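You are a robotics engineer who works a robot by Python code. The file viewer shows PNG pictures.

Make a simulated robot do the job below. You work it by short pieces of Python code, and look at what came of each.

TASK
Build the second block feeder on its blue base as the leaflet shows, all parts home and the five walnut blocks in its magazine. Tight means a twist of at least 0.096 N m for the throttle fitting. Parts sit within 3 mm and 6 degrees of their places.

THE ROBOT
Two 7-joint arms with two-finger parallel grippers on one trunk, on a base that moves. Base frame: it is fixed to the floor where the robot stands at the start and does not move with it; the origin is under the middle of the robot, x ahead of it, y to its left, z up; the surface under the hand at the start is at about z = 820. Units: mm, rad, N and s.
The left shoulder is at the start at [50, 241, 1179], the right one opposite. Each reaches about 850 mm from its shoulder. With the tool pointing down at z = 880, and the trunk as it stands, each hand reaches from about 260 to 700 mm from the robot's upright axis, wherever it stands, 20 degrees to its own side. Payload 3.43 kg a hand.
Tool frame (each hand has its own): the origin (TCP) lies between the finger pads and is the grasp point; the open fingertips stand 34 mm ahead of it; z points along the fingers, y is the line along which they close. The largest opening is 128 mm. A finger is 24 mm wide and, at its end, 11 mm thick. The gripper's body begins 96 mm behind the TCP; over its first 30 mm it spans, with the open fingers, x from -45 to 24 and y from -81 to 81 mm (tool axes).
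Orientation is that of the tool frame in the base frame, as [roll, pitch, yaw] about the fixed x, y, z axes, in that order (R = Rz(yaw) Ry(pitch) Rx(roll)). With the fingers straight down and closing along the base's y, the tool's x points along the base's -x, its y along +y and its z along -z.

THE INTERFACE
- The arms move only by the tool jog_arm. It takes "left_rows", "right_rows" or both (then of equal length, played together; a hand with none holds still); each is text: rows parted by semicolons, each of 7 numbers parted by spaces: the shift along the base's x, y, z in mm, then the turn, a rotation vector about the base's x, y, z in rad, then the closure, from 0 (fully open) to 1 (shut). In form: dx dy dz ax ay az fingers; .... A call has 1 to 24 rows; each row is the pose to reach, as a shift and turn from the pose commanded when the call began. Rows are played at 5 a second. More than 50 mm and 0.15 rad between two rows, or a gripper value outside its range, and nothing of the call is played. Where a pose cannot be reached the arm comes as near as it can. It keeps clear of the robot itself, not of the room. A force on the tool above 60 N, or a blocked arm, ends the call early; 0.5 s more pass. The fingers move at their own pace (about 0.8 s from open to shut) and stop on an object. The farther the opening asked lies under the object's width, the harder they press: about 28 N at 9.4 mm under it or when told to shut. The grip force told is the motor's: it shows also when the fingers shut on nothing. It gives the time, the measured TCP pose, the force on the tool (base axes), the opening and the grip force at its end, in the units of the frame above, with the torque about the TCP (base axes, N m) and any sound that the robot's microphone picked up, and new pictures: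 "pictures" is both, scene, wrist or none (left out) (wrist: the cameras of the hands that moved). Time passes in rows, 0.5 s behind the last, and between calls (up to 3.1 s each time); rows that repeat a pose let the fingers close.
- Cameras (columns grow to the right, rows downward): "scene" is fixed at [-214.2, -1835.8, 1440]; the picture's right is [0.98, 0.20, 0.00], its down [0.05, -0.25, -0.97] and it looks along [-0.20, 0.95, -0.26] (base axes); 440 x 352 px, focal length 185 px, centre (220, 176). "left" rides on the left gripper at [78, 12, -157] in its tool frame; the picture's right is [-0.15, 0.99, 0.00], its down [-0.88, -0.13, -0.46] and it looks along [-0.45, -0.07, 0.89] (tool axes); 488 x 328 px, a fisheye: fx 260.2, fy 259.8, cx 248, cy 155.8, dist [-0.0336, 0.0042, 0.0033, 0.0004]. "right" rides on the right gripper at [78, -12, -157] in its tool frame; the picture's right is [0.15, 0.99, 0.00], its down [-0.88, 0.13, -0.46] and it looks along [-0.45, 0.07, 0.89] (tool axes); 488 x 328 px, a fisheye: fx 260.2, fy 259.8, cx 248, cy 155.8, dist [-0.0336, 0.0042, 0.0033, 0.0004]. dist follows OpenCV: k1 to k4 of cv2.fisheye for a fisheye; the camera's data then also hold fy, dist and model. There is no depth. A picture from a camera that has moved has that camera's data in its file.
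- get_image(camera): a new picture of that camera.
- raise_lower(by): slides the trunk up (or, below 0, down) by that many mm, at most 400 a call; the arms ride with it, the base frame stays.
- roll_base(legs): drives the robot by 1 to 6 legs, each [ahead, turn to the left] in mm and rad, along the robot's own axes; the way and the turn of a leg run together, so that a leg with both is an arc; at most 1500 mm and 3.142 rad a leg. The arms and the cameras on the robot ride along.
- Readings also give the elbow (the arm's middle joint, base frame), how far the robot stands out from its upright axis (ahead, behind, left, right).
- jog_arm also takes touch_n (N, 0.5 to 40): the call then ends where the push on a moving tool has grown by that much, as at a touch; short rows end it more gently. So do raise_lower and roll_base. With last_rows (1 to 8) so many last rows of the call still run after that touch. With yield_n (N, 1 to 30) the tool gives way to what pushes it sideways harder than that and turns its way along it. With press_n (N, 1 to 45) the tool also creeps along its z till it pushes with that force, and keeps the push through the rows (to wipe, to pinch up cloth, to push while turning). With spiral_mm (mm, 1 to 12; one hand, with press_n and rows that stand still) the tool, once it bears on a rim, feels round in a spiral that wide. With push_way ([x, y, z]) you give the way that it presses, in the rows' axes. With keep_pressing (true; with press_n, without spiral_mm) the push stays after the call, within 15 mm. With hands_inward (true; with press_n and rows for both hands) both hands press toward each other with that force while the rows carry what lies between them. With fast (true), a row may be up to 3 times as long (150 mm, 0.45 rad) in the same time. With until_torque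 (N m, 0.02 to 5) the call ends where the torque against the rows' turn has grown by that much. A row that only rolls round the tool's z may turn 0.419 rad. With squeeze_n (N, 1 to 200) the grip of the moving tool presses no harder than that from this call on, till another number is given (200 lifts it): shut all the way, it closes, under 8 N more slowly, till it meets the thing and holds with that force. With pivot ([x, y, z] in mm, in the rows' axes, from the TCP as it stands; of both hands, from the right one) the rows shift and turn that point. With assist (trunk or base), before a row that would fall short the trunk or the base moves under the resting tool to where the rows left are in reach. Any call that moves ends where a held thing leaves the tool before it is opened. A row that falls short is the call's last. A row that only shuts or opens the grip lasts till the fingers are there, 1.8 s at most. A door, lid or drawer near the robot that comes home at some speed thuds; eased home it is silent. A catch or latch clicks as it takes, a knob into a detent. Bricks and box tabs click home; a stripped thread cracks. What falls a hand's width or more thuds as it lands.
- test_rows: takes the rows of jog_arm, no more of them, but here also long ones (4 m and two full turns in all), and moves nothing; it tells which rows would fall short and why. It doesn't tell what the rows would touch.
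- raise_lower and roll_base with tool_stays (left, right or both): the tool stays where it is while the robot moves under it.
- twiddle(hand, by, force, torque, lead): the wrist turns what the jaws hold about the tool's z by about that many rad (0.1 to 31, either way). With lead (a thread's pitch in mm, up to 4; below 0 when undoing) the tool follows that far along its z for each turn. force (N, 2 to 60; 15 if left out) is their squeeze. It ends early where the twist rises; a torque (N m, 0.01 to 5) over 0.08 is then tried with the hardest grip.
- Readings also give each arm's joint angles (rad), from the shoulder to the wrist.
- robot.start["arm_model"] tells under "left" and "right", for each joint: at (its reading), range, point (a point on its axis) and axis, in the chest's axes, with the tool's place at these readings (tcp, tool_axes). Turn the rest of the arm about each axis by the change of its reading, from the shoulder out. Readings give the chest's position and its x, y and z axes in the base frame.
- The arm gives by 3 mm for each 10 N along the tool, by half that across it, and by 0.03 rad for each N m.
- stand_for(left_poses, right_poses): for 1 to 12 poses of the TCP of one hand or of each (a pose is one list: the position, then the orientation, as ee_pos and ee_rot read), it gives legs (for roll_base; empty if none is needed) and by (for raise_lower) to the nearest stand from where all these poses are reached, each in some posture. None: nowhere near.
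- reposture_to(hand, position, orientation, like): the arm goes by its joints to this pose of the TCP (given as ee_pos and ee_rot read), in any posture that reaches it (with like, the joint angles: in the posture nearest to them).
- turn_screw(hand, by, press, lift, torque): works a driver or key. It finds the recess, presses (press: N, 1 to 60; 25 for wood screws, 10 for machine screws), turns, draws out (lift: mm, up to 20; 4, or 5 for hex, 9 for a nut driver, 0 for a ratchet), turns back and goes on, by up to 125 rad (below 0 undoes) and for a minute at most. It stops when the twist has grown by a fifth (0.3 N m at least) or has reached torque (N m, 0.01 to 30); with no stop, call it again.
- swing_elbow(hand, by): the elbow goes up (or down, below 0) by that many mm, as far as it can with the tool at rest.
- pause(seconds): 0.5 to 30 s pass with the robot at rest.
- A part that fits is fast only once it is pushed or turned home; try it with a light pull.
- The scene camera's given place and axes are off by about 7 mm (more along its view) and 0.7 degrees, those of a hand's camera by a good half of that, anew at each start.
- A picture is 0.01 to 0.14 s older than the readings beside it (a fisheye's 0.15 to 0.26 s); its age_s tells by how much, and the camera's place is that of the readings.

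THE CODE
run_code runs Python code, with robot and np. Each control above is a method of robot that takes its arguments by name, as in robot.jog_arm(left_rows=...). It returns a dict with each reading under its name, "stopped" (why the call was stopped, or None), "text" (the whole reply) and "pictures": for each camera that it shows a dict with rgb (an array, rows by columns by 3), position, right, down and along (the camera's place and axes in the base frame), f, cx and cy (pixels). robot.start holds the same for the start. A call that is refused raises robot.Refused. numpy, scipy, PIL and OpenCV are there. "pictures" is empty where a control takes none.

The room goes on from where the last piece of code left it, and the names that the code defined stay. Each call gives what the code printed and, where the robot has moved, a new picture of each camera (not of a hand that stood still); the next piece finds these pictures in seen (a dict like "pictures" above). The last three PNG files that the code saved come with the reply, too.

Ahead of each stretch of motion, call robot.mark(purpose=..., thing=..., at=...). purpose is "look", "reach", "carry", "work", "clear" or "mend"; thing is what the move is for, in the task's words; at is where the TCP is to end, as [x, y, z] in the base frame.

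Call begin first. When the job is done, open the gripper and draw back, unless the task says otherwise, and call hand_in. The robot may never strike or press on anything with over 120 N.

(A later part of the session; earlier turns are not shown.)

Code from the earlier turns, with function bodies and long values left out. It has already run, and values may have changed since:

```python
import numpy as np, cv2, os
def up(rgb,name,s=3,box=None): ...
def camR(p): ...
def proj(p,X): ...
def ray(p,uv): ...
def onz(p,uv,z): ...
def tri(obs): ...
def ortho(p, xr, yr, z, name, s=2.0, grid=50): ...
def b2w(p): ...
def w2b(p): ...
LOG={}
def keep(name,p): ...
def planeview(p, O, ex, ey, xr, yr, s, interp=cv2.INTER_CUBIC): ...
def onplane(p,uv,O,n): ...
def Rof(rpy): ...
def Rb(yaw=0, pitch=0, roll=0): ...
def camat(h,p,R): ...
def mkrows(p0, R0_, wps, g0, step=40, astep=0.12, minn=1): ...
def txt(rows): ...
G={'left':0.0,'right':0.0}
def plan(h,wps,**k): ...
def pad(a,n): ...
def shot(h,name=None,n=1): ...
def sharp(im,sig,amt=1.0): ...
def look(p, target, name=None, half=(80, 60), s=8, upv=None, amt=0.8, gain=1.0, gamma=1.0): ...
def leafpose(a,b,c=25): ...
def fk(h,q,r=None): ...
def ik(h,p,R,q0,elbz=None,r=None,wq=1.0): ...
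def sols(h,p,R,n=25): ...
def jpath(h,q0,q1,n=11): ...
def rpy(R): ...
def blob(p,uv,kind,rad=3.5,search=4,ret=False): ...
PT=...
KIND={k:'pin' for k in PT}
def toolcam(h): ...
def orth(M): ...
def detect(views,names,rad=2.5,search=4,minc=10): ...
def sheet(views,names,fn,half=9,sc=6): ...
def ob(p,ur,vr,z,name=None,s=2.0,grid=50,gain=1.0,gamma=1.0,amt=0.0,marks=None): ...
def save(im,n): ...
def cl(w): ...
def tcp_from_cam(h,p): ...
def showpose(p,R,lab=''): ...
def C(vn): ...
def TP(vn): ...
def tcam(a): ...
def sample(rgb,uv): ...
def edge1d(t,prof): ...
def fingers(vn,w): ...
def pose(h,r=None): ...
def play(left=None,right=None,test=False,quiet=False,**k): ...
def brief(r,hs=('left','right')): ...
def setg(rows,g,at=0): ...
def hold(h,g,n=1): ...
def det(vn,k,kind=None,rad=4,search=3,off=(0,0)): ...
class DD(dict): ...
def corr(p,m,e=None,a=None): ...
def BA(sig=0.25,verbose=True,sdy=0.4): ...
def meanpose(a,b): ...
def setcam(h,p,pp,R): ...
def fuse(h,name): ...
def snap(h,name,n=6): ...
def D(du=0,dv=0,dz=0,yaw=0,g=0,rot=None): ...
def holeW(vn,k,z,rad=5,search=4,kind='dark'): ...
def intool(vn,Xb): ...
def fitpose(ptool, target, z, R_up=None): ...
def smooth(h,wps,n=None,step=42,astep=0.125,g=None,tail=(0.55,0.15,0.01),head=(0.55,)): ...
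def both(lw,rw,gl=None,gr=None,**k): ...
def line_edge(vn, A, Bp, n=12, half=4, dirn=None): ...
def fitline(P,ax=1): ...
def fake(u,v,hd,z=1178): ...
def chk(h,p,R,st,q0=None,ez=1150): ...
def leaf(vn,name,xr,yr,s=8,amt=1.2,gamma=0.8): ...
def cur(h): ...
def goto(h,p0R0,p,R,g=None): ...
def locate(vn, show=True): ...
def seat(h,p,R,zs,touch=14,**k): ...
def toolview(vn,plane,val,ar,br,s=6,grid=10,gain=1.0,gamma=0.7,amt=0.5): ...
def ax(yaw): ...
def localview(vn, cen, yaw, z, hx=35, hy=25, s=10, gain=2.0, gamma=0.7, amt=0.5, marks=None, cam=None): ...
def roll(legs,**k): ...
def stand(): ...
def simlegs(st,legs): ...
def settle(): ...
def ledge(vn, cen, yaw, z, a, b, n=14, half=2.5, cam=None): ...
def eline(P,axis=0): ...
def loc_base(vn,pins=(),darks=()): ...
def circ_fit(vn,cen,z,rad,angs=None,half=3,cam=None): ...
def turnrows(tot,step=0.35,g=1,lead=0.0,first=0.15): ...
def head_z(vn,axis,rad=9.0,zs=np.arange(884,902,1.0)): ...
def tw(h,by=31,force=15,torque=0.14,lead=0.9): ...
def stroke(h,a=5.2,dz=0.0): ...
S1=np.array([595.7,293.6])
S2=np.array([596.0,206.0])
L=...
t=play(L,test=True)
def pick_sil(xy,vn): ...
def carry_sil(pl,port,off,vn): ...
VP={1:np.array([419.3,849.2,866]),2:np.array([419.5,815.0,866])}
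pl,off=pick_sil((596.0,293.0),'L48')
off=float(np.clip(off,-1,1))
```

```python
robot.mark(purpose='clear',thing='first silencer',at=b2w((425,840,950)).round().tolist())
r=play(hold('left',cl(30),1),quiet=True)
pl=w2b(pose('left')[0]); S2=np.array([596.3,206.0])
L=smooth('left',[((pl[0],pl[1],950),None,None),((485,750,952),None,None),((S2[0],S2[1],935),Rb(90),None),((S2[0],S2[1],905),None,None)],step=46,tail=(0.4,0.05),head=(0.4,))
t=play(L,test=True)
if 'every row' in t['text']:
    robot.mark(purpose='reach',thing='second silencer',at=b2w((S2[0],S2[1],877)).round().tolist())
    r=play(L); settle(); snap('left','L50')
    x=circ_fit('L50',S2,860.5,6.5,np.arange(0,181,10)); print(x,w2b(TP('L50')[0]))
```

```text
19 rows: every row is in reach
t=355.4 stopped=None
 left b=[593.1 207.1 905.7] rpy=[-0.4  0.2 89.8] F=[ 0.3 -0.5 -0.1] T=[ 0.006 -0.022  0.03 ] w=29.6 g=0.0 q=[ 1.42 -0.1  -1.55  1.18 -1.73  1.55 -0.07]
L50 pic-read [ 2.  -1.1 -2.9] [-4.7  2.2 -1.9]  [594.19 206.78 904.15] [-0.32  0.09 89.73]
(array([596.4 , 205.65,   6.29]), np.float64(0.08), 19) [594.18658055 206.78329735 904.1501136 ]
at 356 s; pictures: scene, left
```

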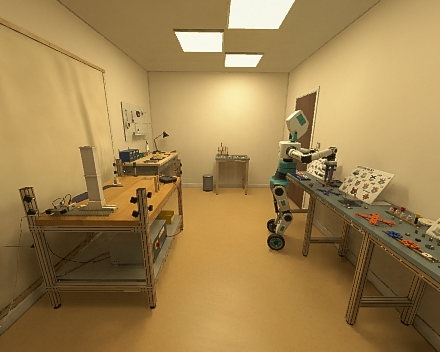

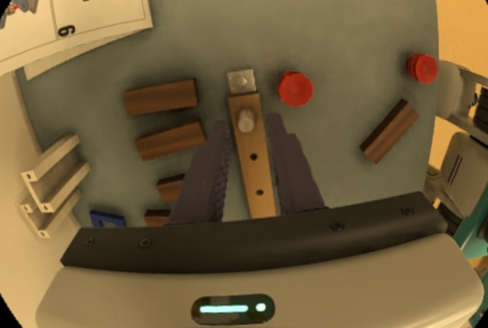

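```python
pl,off=pick_sil((596.4,205.6),'L51'); print(off); off=float(np.clip(off,-1,1))
robot.mark(purpose='carry',thing='second silencer',at=b2w((VP[2][0],VP[2][1],910)).round().tolist())
carry_sil(pl,VP[2],off,'L52')
```

```text
t=357.9 stopped=None
 left b=[597.4 206.1 880.8] rpy=[ 0.3  0.1 90.4] F=[-1.   0.2  1.1] T=[ 0.01  -0.002 -0.01 ] w=11.7 g=28.1 q=[ 1.38 -0.11 -1.58  1.13 -1.75  1.51 -0.09]
L51 pic-read [ 0.6  0.4 -2.1] [-1.5 -0.8 -1.1]  [597.71 206.33 879.74] [ 0.3   0.07 90.33]
in hand (array([597.59, 206.17,   6.54]), np.float64(0.05), 11) [597.71106907 206.32939017 879.74319766]
-0.06939017212835097
18 rows: every row is in reach
t=361.9 stopped=None
 left b=[419.2 814.  926.1] rpy=[ 0.3  0.2 90.4] F=[-0.   0.4  0.2] T=[-0.014 -0.018  0.01 ] w=11.7 g=27.6 q=[ 1.39  2.3  -1.62  2.44 -1.64  1.36 -1.19]
L52 pic-read [ 1.5 -0.  -1.8] [-1.1 -0.8 -2.8]  [420.15 813.82 924.91] [ 0.3   0.08 90.28]
L52 corr [ 0.6  0.6 -0.5] [ 0.1 -0.  -0.1] {'B2': [0.5, -0.5], 'V2': [-6.4, 3.2]}
  true [420.72 814.4  924.42] [ 0.3   0.09 90.28]
at 362 s; pictures: scene, left, a.png
```

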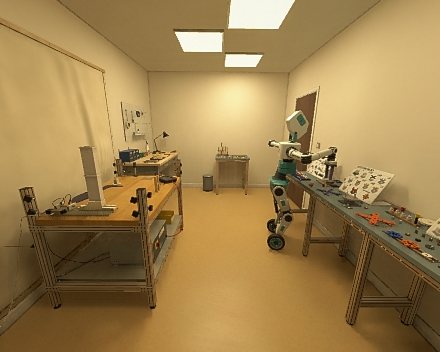

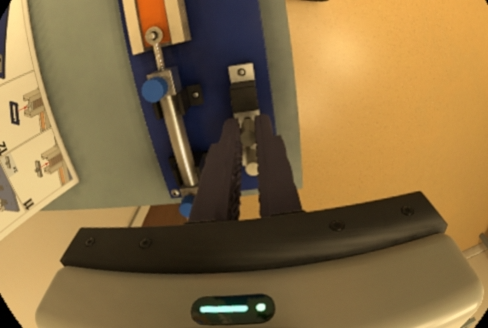

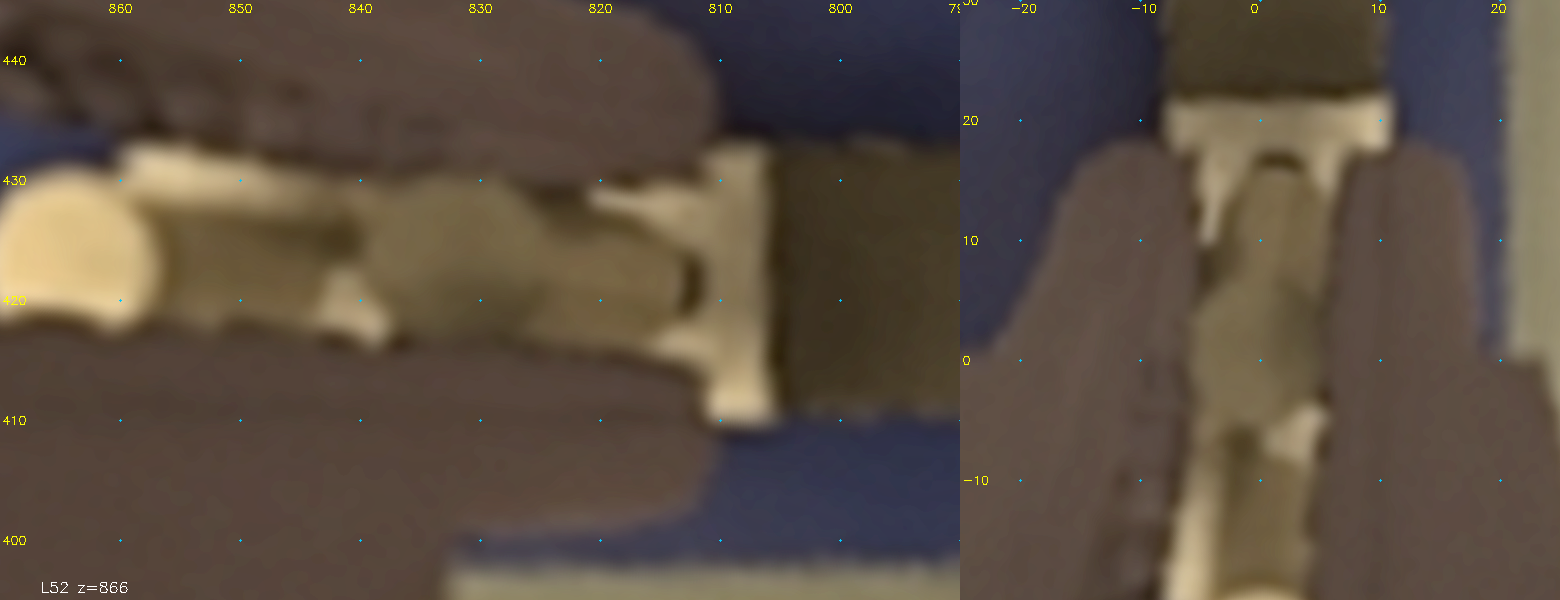

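```python
robot.mark(purpose='work',thing='second silencer',at=b2w((VP[2][0],VP[2][1],913)).round().tolist())
r=play(np.array([D(0.7,1.1,-z,0,1) for z in (0.3,3,7,11,15,19,23)]),touch_n=12)
```

```text
t=364.4 stopped=stopped in row 7 (left hand): the force on the tool changed by as much as was asked; the commanded pose now lies on the row's line, as far along as the tool got
 left b=[419.9 815.1 913.3] rpy=[ 0.3  0.1 90.4] F=[-0.1 -2.   4.8] T=[-0.063 -0.007  0.01 ] w=11.7 g=28.4 q=[ 1.37  2.28 -1.67  2.43 -1.68  1.31 -1.18]
  > heard: snap
  > stopped in row 7 (left hand): the force on the tool changed by as much as was asked; the commanded pose now lies on the row's line, as far along as the tool got
at 364 s; pictures: scene, left
```

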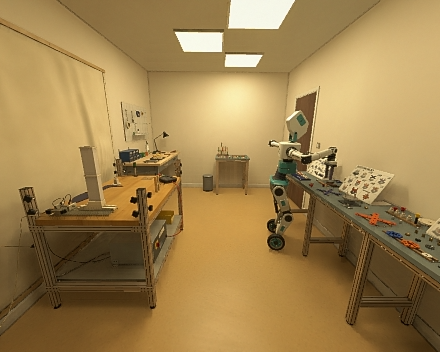

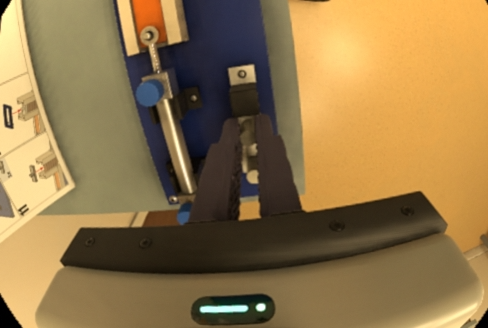

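```python
robot.mark(purpose='clear',thing='second silencer',at=b2w((470,860,1000)).round().tolist())
r=play(hold('left',cl(30),1),quiet=True)
pl=w2b(pose('left')[0])
r=play(smooth('left',[((pl[0],pl[1],955),None,None),((480,860,1005),None,None)],tail=(0.4,),head=(0.4,)))
PT.update({'n1':np.array([813,238,908.]),'n2':np.array([813,200,908.]),'f1':np.array([853,277,908.]),'f2':np.array([853,239,908.])})
for k in ('n1','n2','f1','f2'): KIND[k]='dark'
save(np.hstack([ob(v,(785,895),(180,300),908,s=4.3,grid=10,gamma=0.8,amt=0.6) for v in ('R12','R14','R3')]),'a.png')
save(np.vstack([ob(v,(450,525),(525,640),863.5,s=6.5,grid=10,gamma=0.8,amt=0.6) for v in ('R27','L30','R23')]),'b.png')
```

```text
t=367.0 stopped=None
 left b=[ 478.1  860.8 1004.6] rpy=[ 0.3  0.1 90.4] F=[0.7 0.2 0.2] T=[0.   0.   0.05] w=29.9 g=0.0 q=[ 1.36  2.14 -1.28  2.16 -1.41  1.61 -1.31]
at 367 s; pictures: scene, left, a.png, b.png
```

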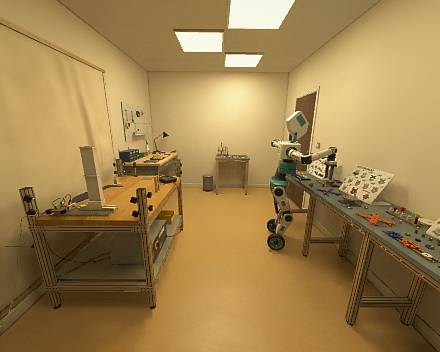

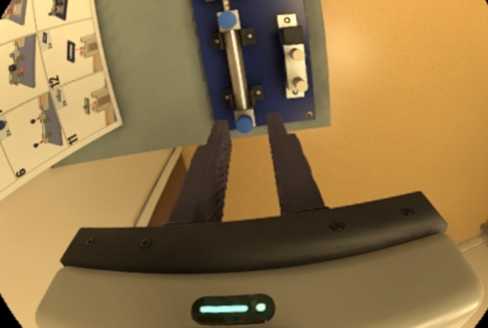

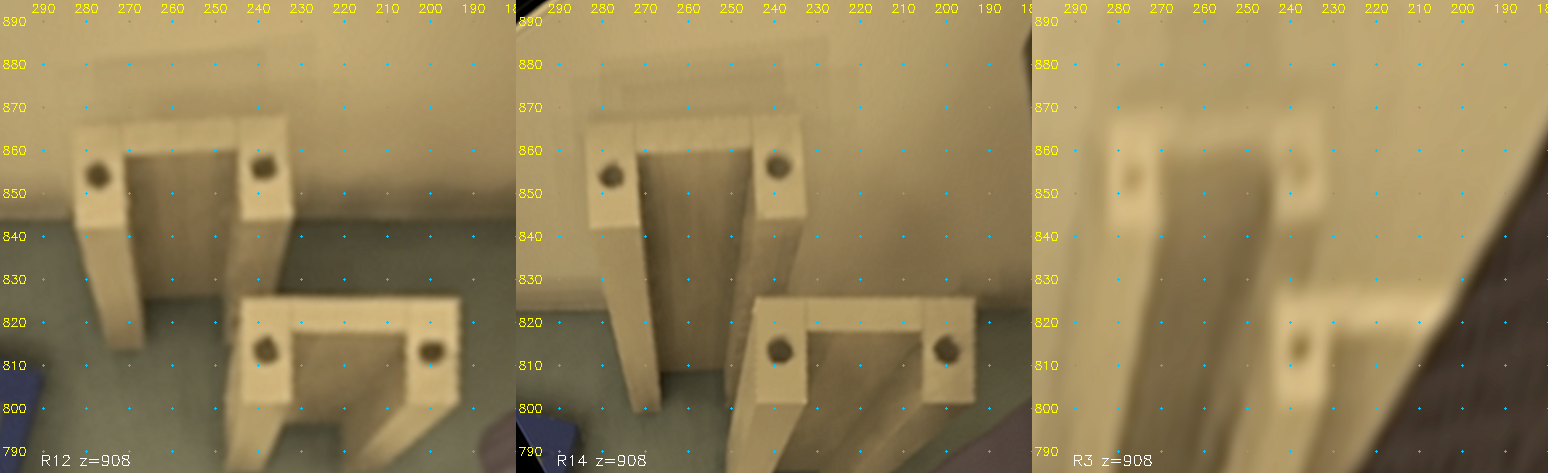

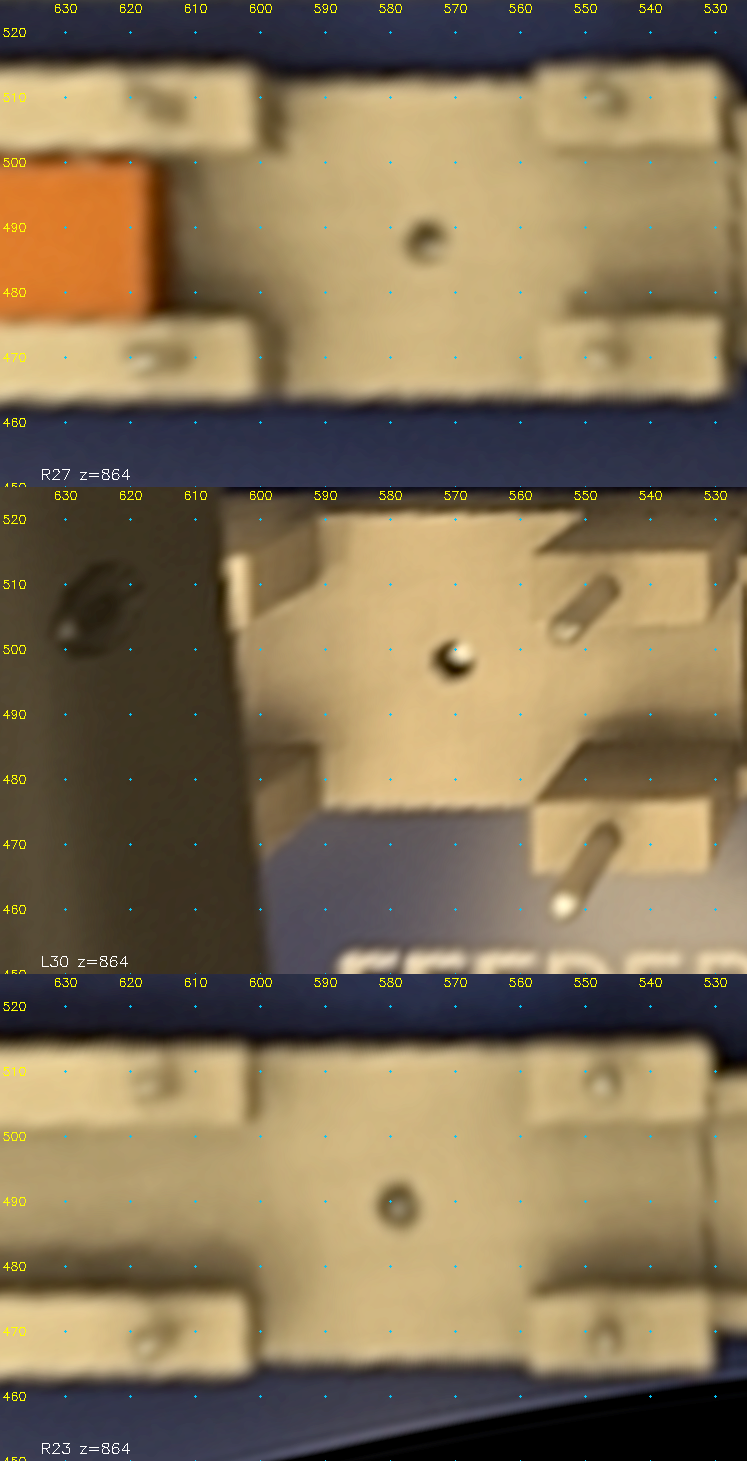

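```python
save(np.hstack([ob(v,(400,490),(200,290),z,s=5.6,grid=10,gain=1.3,gamma=0.7,amt=0.5) for v,z in (('L45',836),('L14',836),('L50',836))]),'a.png')
save(np.hstack([ob(v,(625,750),(145,350),836,s=3.7,grid=10,gain=1.3,gamma=0.7,amt=0.5) for v in ('R15','L44')]),'b.png')
save(np.hstack([ob(v,(780,880),(280,410),835,s=3.9,grid=10,gain=1.5,gamma=0.7,amt=0.5) for v in ('R3','L47','R4')]),'c.png')
```

```text
at 367 s; pictures: a.png, b.png, c.png
```

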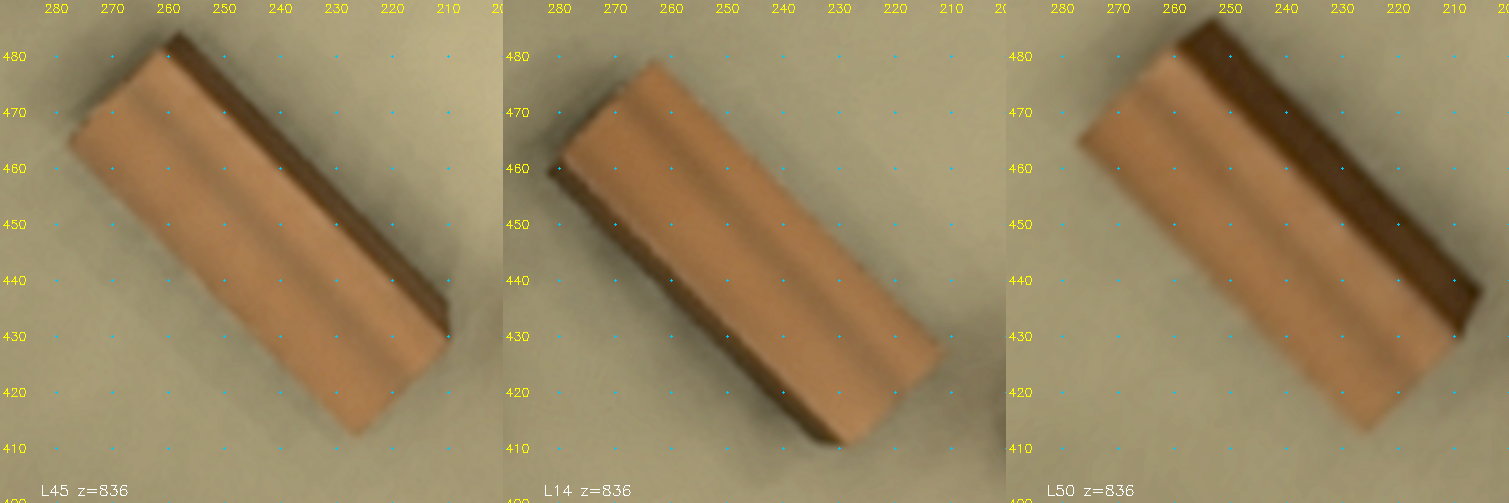

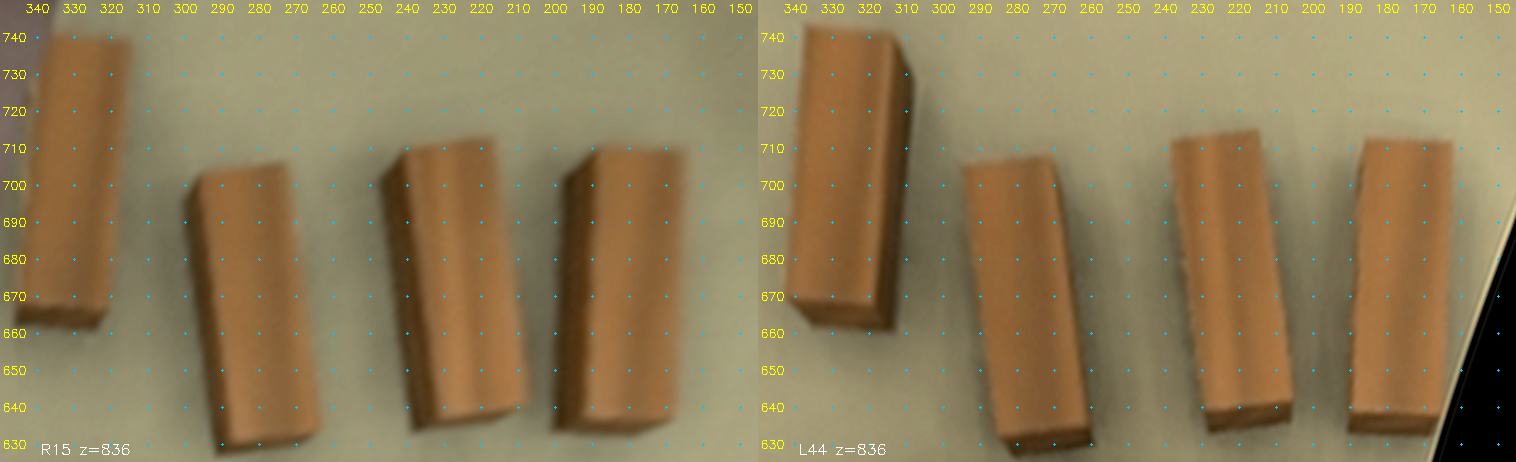

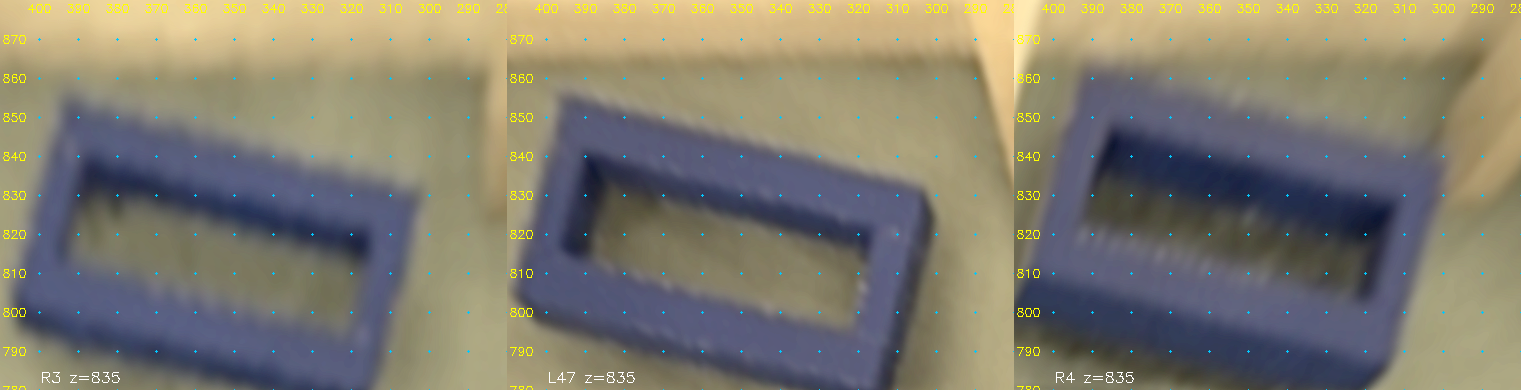

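```python
b0=np.array([446.3,244.6]); y0=44.3
L=smooth('left',[((525,620,990),Rb(75),None),((b0[0],b0[1],935),Rb(y0),None),((b0[0],b0[1],895),None,None)],step=46,tail=(0.4,0.05),g=cl(44))
L2=np.vstack([L,L[-1]+[0,0,-38,0,0,0,0]])
t=play(L2,test=True)
if 'every row' in t['text']:
    robot.mark(purpose='reach',thing='walnut block',at=b2w((b0[0],b0[1],857)).round().tolist())
    r=play(L); settle(); snap('left','L53')
    save(np.hstack([localview('L53',b0,y0,z,50,25,9,gain=1.3,gamma=0.7) for z in (820,834)]),'a.png')
```

```text
18 rows: every row is in reach
t=370.7 stopped=None
 left b=[446.  244.8 897.1] rpy=[-0.1 -0.1 44.1] F=[ 0.8 -0.5  0.3] T=[0.035 0.023 0.01 ] w=43.5 g=0.1 q=[ 1.33 -0.03 -1.56  1.76 -1.81  1.64 -0.37]
L53 pic-read [ 2.5 -0.1 -2. ] [ 3.2 -0.   0.9]  [447.1  244.9  896.19] [-0.14 -0.17 44.15]
at 371 s; pictures: scene, left, a.png
```

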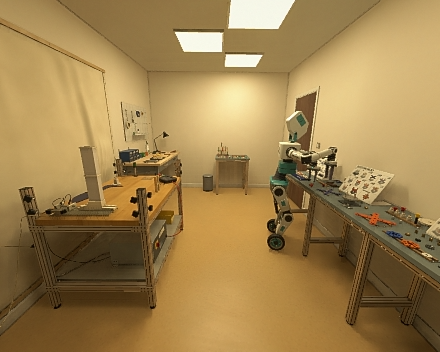

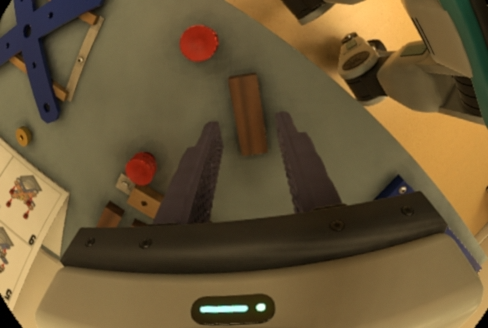

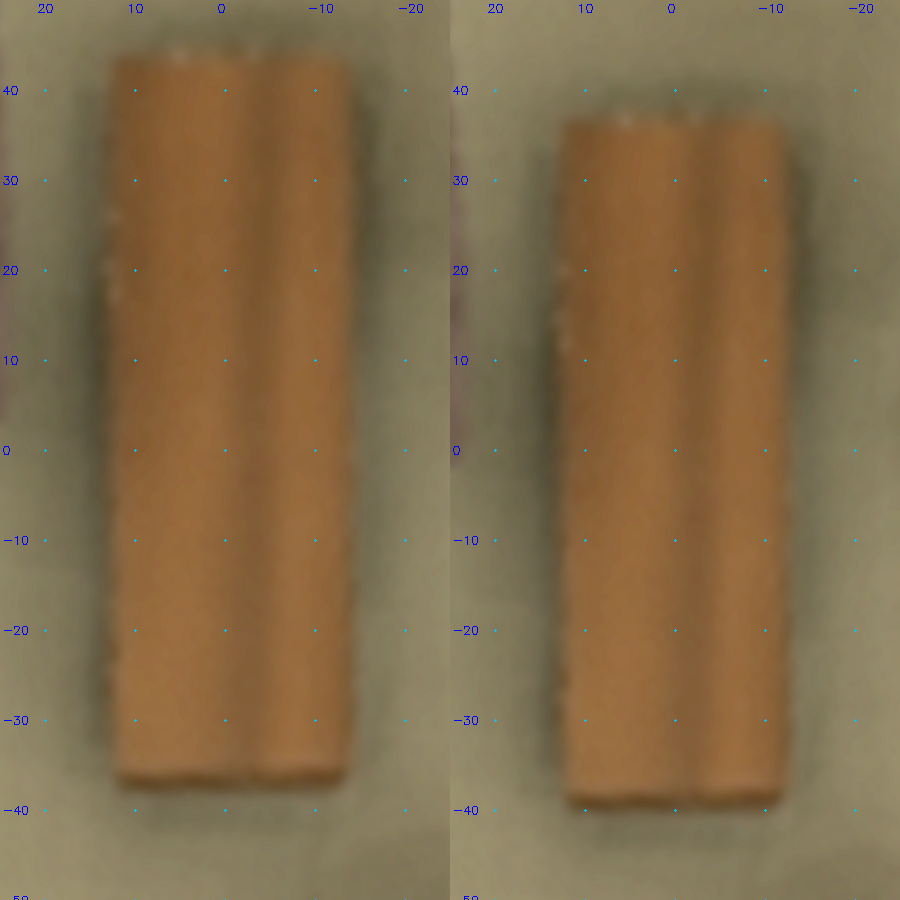

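```python
gb=np.r_[b0,857.]-0.45*ax(y0)
r=play(smooth('left',[(gb,Rb(y0+0.1),None)],step=20,tail=(0.4,0.05)),quiet=True)
r=play(hold('left',1,2)); snap('left','L54')
def yawof(R): d=w2b(-R[:,0]); return np.degrees(np.arctan2(d[1],d[0]))
def block_in_hand(vn,name=None):
    p,R=TP(vn); p=w2b(p); yw=yawof(R)
    far=np.nanmedian(ledge(vn,p,yw,834,(37.5,-7),(37.5,7),6,3)[:,0]); near=np.nanmedian(ledge(vn,p,yw,820,(-37.5,-7),(-37.5,7),6,1.6)[:,0])
    print(vn,'far top %.2f near foot %.2f'%(far,near),'TCP z %.1f'%p[2])
    if name: save(np.hstack([localview(vn,p,yw,z,50,25,8,gain=1.3,gamma=0.7) for z in (820,834)]),name)
    return far,near,p[2]
block_in_hand('L54','a.png')
pl=w2b(pose('left')[0])
robot.mark(purpose='carry',thing='walnut block',at=b2w((560,720,1010)).round().tolist())
L=smooth('left',[((pl[0],pl[1],935),None,None),((560,560,1000),Rb(52),None),((560,720,1010),Rb(59),None)],step=46,tail=(0.4,),head=(0.4,))
t=play(L,test=True)
if 'every row' in t['text']: r=play(L)
```

```text
t=373.3 stopped=None
 left b=[444.2 244.4 856.9] rpy=[-0.2 -0.2 44.1] F=[-0.4  0.1  0.3] T=[ 0.015 -0.024  0.   ] w=23.7 g=27.8 q=[ 1.27 -0.03 -1.63  1.72 -1.88  1.57 -0.38]
L54 pic-read [ 2.  -0.2 -2.2] [1.  0.6 0.8]  [445.22 244.29 855.82] [-0.17 -0.22 44.15]
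L54 far top 36.97 near foot -38.01 TCP z 855.8
14 rows: every row is in reach
t=376.7 stopped=None
 left b=[ 559.8  720.2 1009.8] rpy=[-0.   0.5 59.1] F=[-0.1  0.3 -0.1] T=[0.012 0.008 0.02 ] w=23.7 g=27.8 q=[ 1.4   1.62 -1.2   2.2  -1.45  1.73 -1.29]
at 377 s; pictures: scene, left, a.png
```

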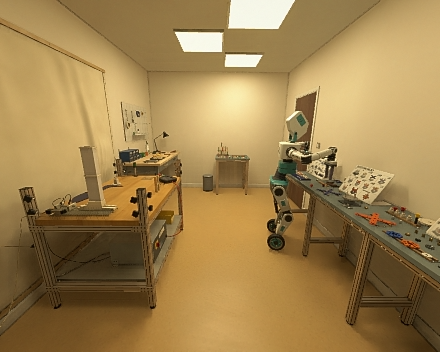

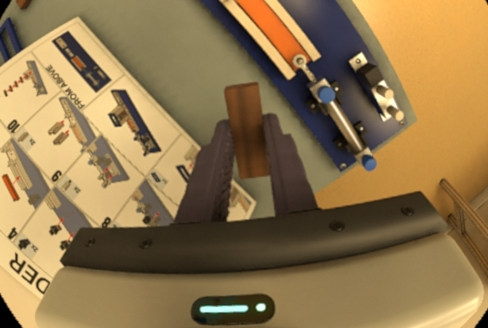

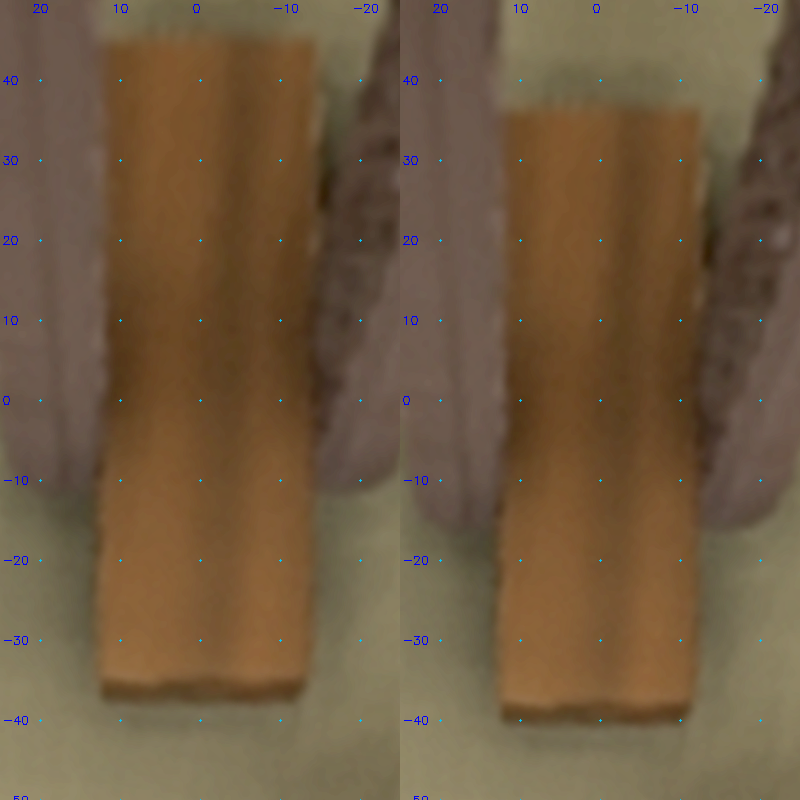

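```python
robot.mark(purpose='reach',thing='first magazine channel',at=b2w((813.3,219,917)).round().tolist())
st=stand(); r=roll([[0,np.radians(18.5-st[2])]])
st=stand()
for p_,R_,q_ in (((813,219,917),Rb(0),None),((488,547,960),Rb(-89.5),[1.5,.3,-1.5,1.6,-1.5,1.5,0]),((845,258,915),Rb(3,22),None),((488,604,958),Rb(90.5,22),None),((488,580,884),Rb(-89.5),[1.5,.3,-1.5,1.6,-1.5,1.5,0]),((453,-367,865),Rb(-70),[1.5,1.8,-1.5,.6,-1.5,1.5,-2])):
    chk('right',p_,R_,tuple(st),q_)
Rr=smooth('right',[((800,219,985),Rb(0),None),((813.3,219,958),None,None)],tail=(0.4,0.05),g=cl(70))
t=play(None,Rr,test=True)
if 'every row' in t['text']:
    r=play(None,Rr); settle(); snap('right','R55')
    save(ob('R55',(785,895),(180,300),907.5,None,s=9,grid=10,gamma=0.8,amt=0.6),'a.png')
```

```text
t=378.8 stopped=None
 left b=[ 336.8  877.3 1010.1] rpy=[ 0.   0.5 90.3] F=[ 0.4 -1.2 -0.2] T=[ 0.033  0.013 -0.02 ] w=23.7 g=28.1 q=[ 1.4   1.62 -1.2   2.2  -1.45  1.72 -1.29]
 right b=[ 636.4  148.6 1010.7] rpy=[-0.   0.1 31.3] F=[0.3 0.4 0. ] T=[-0.002  0.041  0.01 ] w=60.1 g=0.0 q=[ 1.27  1.39 -1.05  2.04 -1.52  1.8  -2.73]
stand [171.5 396.5  18.2]
right (np.float64(171.5), np.float64(396.5), np.float64(18.2)) (813, 219, 917) [ 1.43  0.85 -1.41  1.24 -1.68  1.59 -2.45] err 0.0 0.000 elb [ 570.   42. 1150.]
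right (np.float64(171.5), np.float64(396.5), np.float64(18.2)) (488, 547, 960) [ 1.47  0.1  -1.42  1.79 -1.64  1.73  0.41] err 0.0 0.000 elb [ 592.  269. 1150.]
right (np.float64(171.5), np.float64(396.5), np.float64(18.2)) (845, 258, 915) [ 1.43  0.91 -1.5   1.52 -1.96  1.28 -2.22] err 0.0 0.000 elb [ 561.   26. 1150.]
right (np.float64(171.5), np.float64(396.5), np.float64(18.2)) (488, 604, 958) [ 1.47  0.21 -1.48  1.91 -1.8   1.32 -2.69] err 0.0 0.000 elb [ 599.  237. 1150.]
right (np.float64(171.5), np.float64(396.5), np.float64(18.2)) (488, 580, 884) [ 1.49  0.01 -1.67  1.64 -1.66  1.48  0.38] err 0.0 0.000 elb [ 582.  296. 1150.]
right (np.float64(171.5), np.float64(396.5), np.float64(18.2)) (453, -367, 865) [ 1.76  2.01 -1.9   0.8  -1.52  1.4  -2.8 ] err 0.0 0.000 elb [ 280. -126. 1150.]
8 rows: every row is in reach
t=380.6 stopped=None
 right b=[815.1 220.5 958.8] rpy=[-0.1  0.1  0.1] F=[-0.5  0.3  0.6] T=[-0.014 -0.018  0.01 ] w=70.3 g=0.0 q=[ 1.34  0.8  -1.14  1.2  -1.82  1.75 -2.48]
R55 pic-read [-0.5 -0.6 -1.3] [ 0.9  3.1 -2.2]  [814.88 220.08 958.34] [-0.07  0.08 -0.  ]
at 381 s; pictures: scene, right, left, a.png
```

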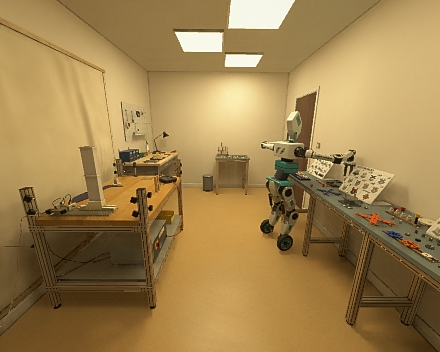

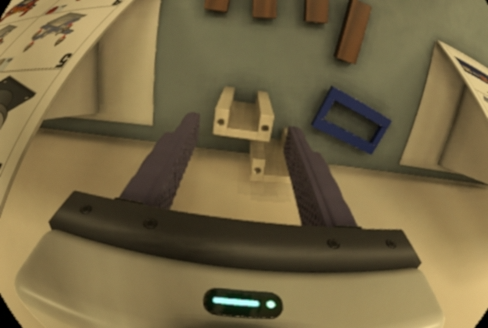

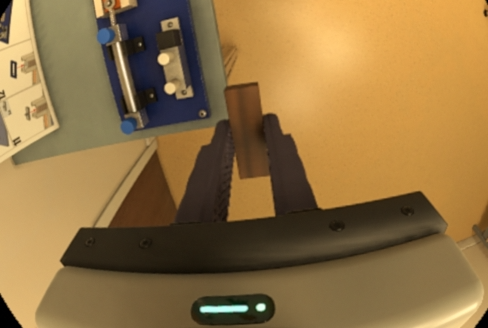

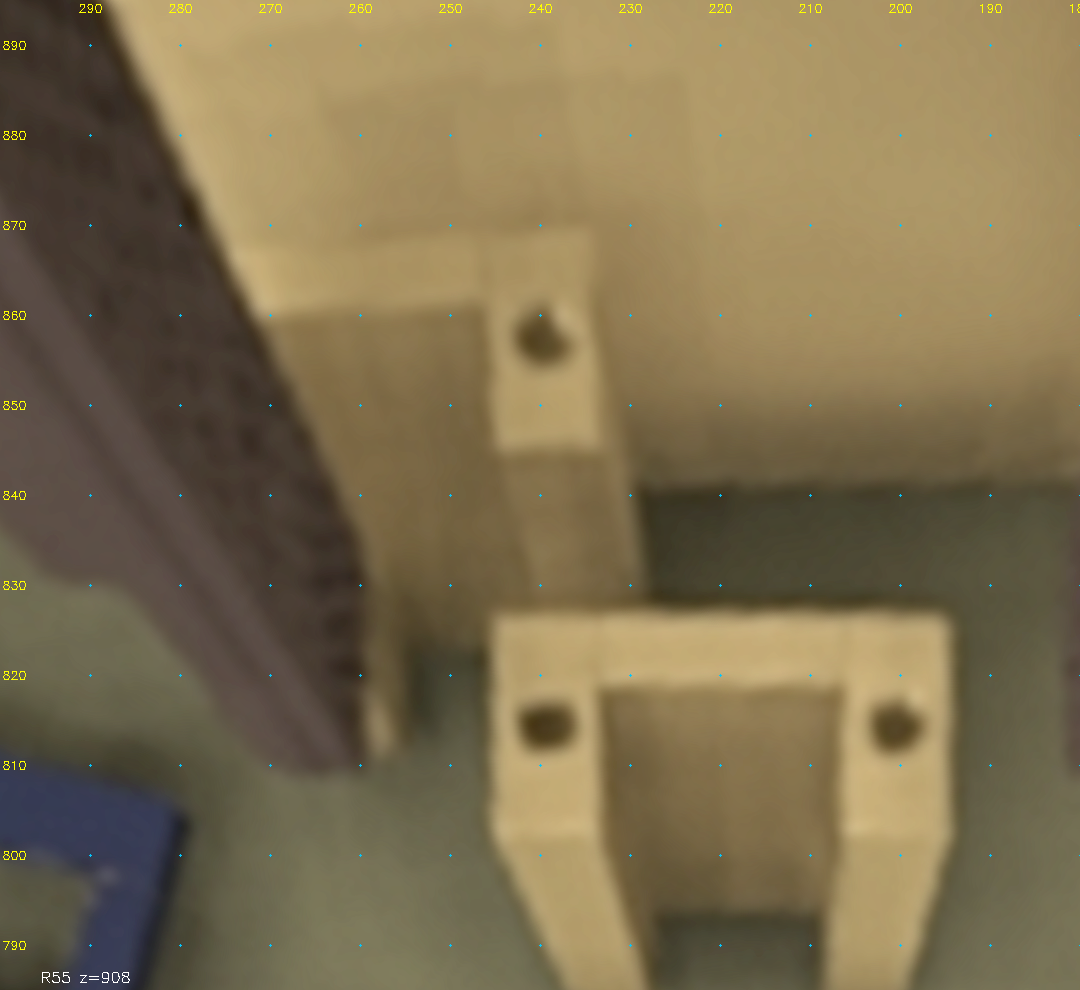

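```python
r=play(None,smooth('right',[((814.0,220.0,916),Rb(0),None)],step=20,tail=(0.4,0.05)),quiet=True)
r=play(None,hold('right',1,2)); snap('right','R56')
p,R=TP('R56'); p=w2b(p); yw=yawof(R)
save(np.hstack([localview('R56',p,yw,z,30,32,11,gain=1.1,gamma=0.7) for z in (820,907.5)]),'a.png')
```

```text
t=383.6 stopped=None
 right b=[812.5 219.9 915.2] rpy=[-0.1  0.2  0.1] F=[-0.9  0.4  0.4] T=[0.014 0.018 0.   ] w=49.6 g=28.0 q=[ 1.26  0.8  -1.16  1.2  -1.84  1.66 -2.48]
R56 pic-read [ 0.5 -0.7  0.1] [ 0.9  5.7 -0.9]  [812.72 219.58 915.24] [-0.06  0.01  0.04]
at 384 s; pictures: scene, right, a.png
```

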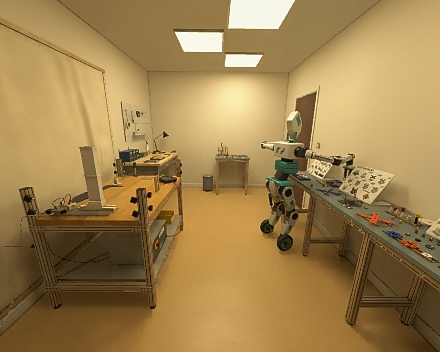

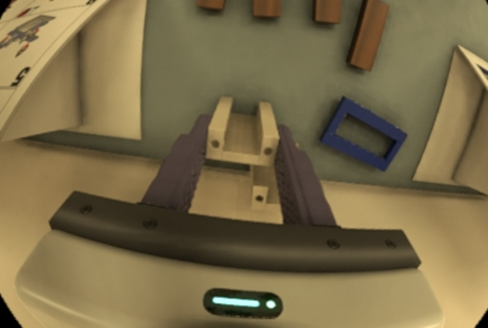

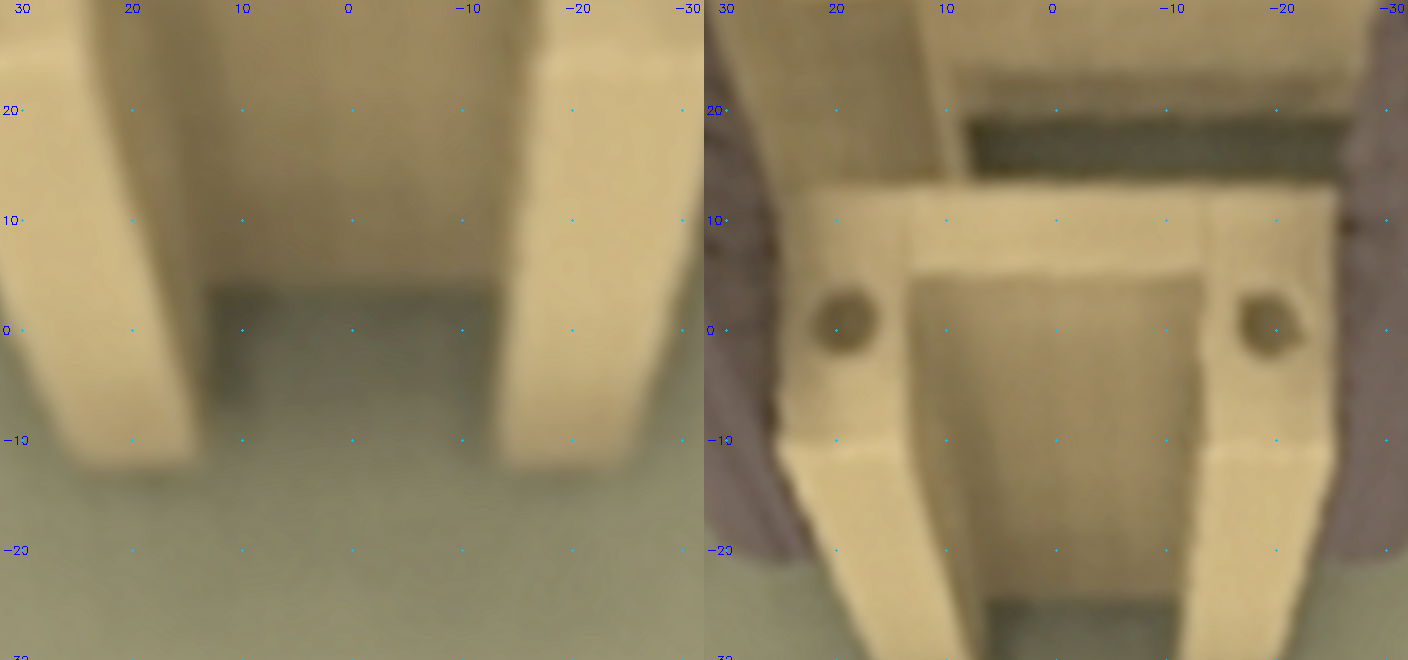

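```python
print(G)
print(pose('right'), pose('left'))
```

```text
{'left': 1.0, 'right': 1.0}
(array([750.80833385, 380.79825184, 915.24299991]), array([[-0.97882328, -0.20470669,  0.00040026],
       [-0.20470701,  0.97882272, -0.0010612 ],
       [-0.00017454, -0.00112066, -0.99999936]])) (array([ 151.4991289 ,  928.12286192, 1009.4985626 ]), array([[ 0.20987737, -0.97772542, -0.00212091],
       [-0.97770543, -0.20988674,  0.00629684],
       [-0.00660173,  0.00075206, -0.99997793]]))
at 384 s; pictures: none, as the robot has not moved
```

```python
print({k:np.round(v,1).tolist() for k,v in PT.items()})
sc=robot.get_image(camera='scene')
pic=sc['pictures']['scene'] if 'pictures' in sc else sc
im=cv2.resize(pic['rgb'],None,fx=3,fy=3,interpolation=cv2.INTER_CUBIC)
save(im,'a.png')
save(cv2.resize(LOG['R56']['rgb'],None,fx=2.5,fy=2.5,interpolation=cv2.INTER_CUBIC),'b.png')
```

```text
{'A1': [506.3, 862.6, 841.4], 'A2': [466.2, 862.0, 841.3], 'B1': [506.9, 789.4, 841.4], 'B2': [466.7, 789.1, 841.3], 'V1': [419.3, 866.3, 841.3], 'V2': [419.8, 774.3, 841.4], 'T1': [487.3, 713.4, 841.3], 'T2': [488.6, 580.5, 841.3], 'Y1': [488.7, 514.8, 841.3], 'Y2': [489.1, 464.7, 841.2], 'S1': [521, 898, 835], 'S2': [401.7, 901.8, 834.4], 'S3': [523.7, 439.8, 835.5], 'S4': [405.5, 439.4, 834.3], 'tr1': [719.2, 390.2, 825.9], 'tr2': [668.7, 391.0, 826.1], 'va1': [534.9, 332.7, 827.1], 'va2': [539.0, 241.1, 827.1], 'vp1': [536.5, 315.1, 848.8], 'vp2': [538.0, 280.7, 849.0], 'cp1': [568.1, 622.4, 840.2], 'cp2': [581.6, 507.3, 840.2], 'eye': [587.0, 464.1, 831.7], 'tk1': [589.4, 835.6, 829.2], 'tk2': [584.2, 703.4, 829.1], 'nut': [598.5, 417.9, 831.9], 'nut2': [627.9, 11.0, 830.5], 'n1': [813.0, 238.0, 908.0], 'n2': [813.0, 200.0, 908.0], 'f1': [853.0, 277.0, 908.0], 'f2': [853.0, 239.0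, 908.0]}
at 384 s; pictures: a.png, b.png
```

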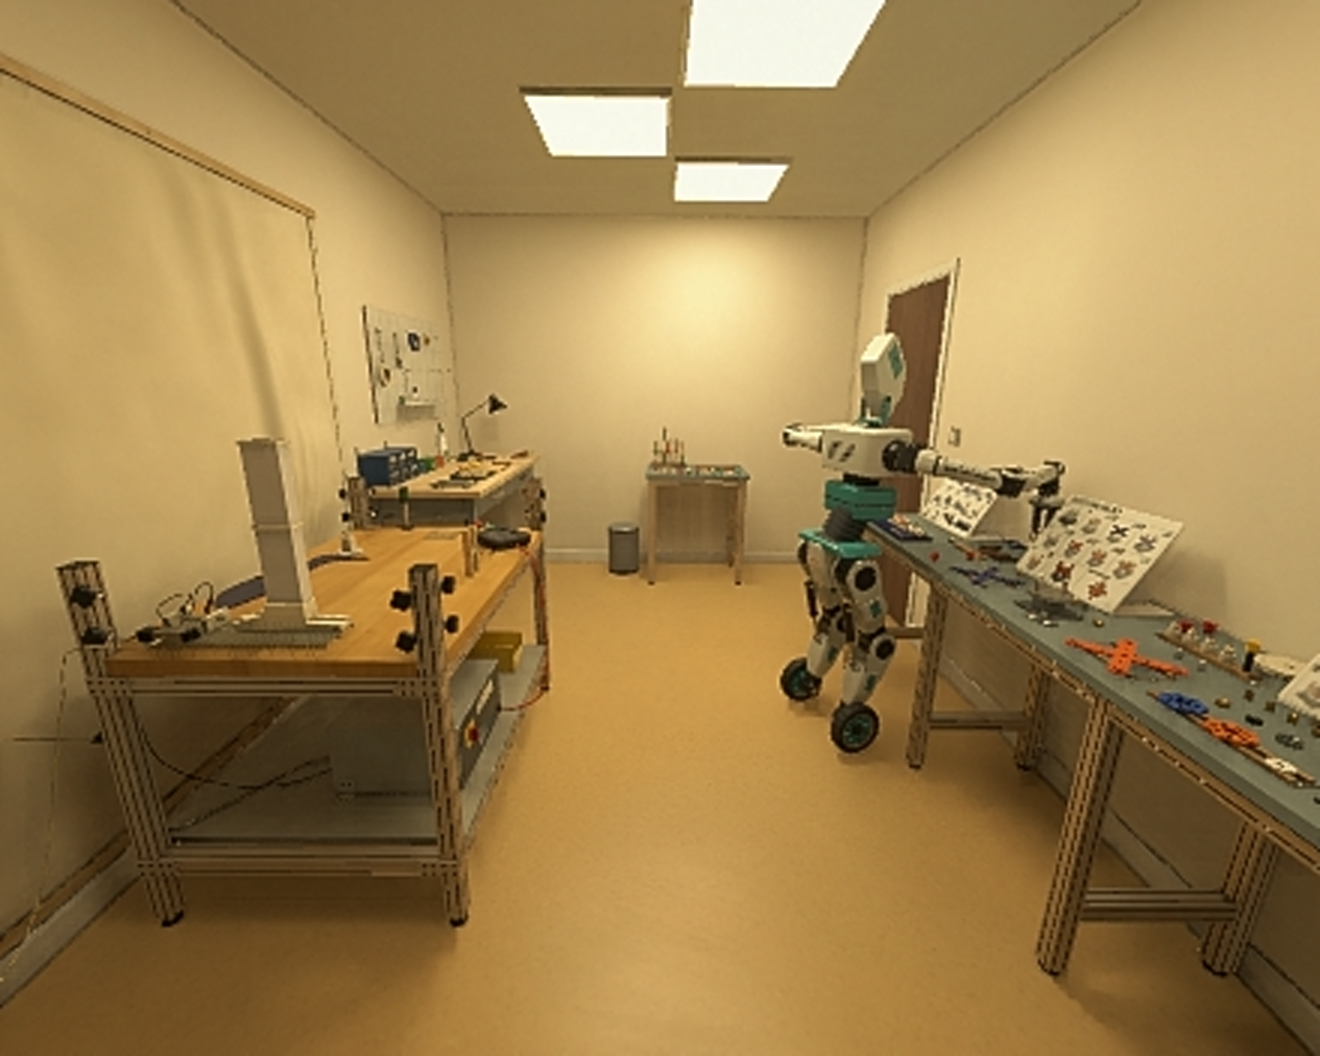

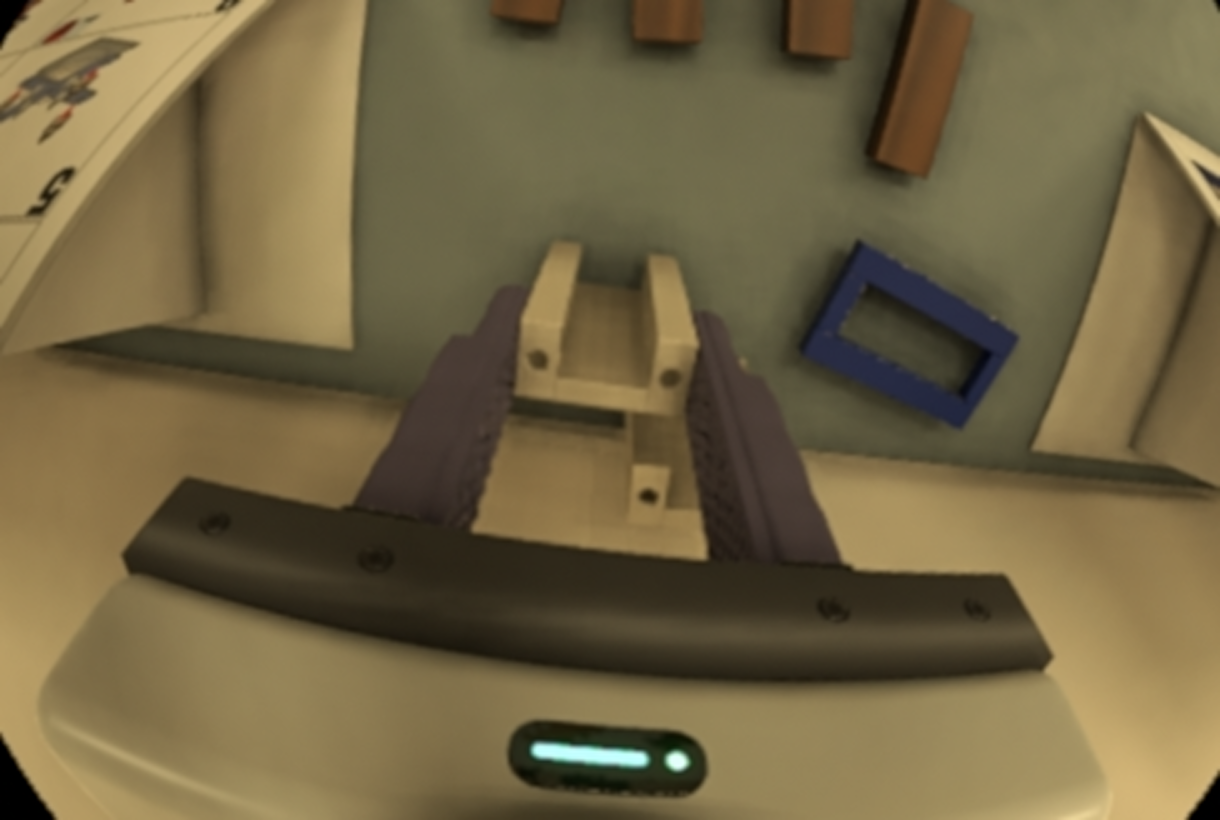

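```python
Rt=Rb(-89.55)
rows=smooth('right',[((812.7,219.6,950),Rb(0),None),((770,255,992),Rb(-8),None),((520,515,995),Rb(-85),None),((488.7,548.0,984),Rt,None)])
t=play(None,rows,test=True)
```

```text
17 rows: every row is in reach
at 384 s; pictures: scene
```

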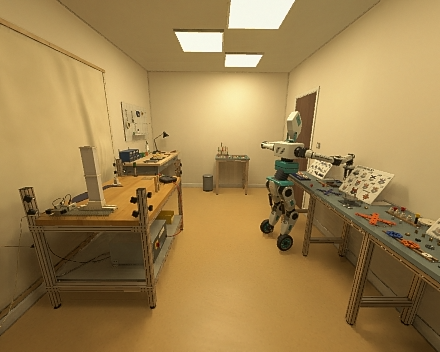

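```python
robot.mark(purpose='carry',thing='first magazine channel',at=b2w([488.7,548.0,958.7]).round().tolist())
r=play(None,rows); settle(); snap('right','R57',6)
save(cv2.resize(LOG['R57']['rgb'],None,fx=2.5,fy=2.5,interpolation=cv2.INTER_CUBIC),'b.png')
```

```text
t=387.4 stopped=None
 right b=[488.8 548.3 984.5] rpy=[ -0.1  -0.3 -89.4] F=[ 0.3 -0.3  0.1] T=[0.016 0.027 0.02 ] w=49.6 g=27.8 q=[ 1.52  0.11 -1.44  1.78 -1.6   1.7   0.4 ]
R57 pic-read [-0.6 -1.2  0.1] [ 3.6  1.2 -1.1]  [488.52 547.58 984.43] [ -0.13  -0.28 -89.42]
at 388 s; pictures: scene, right, b.png
```

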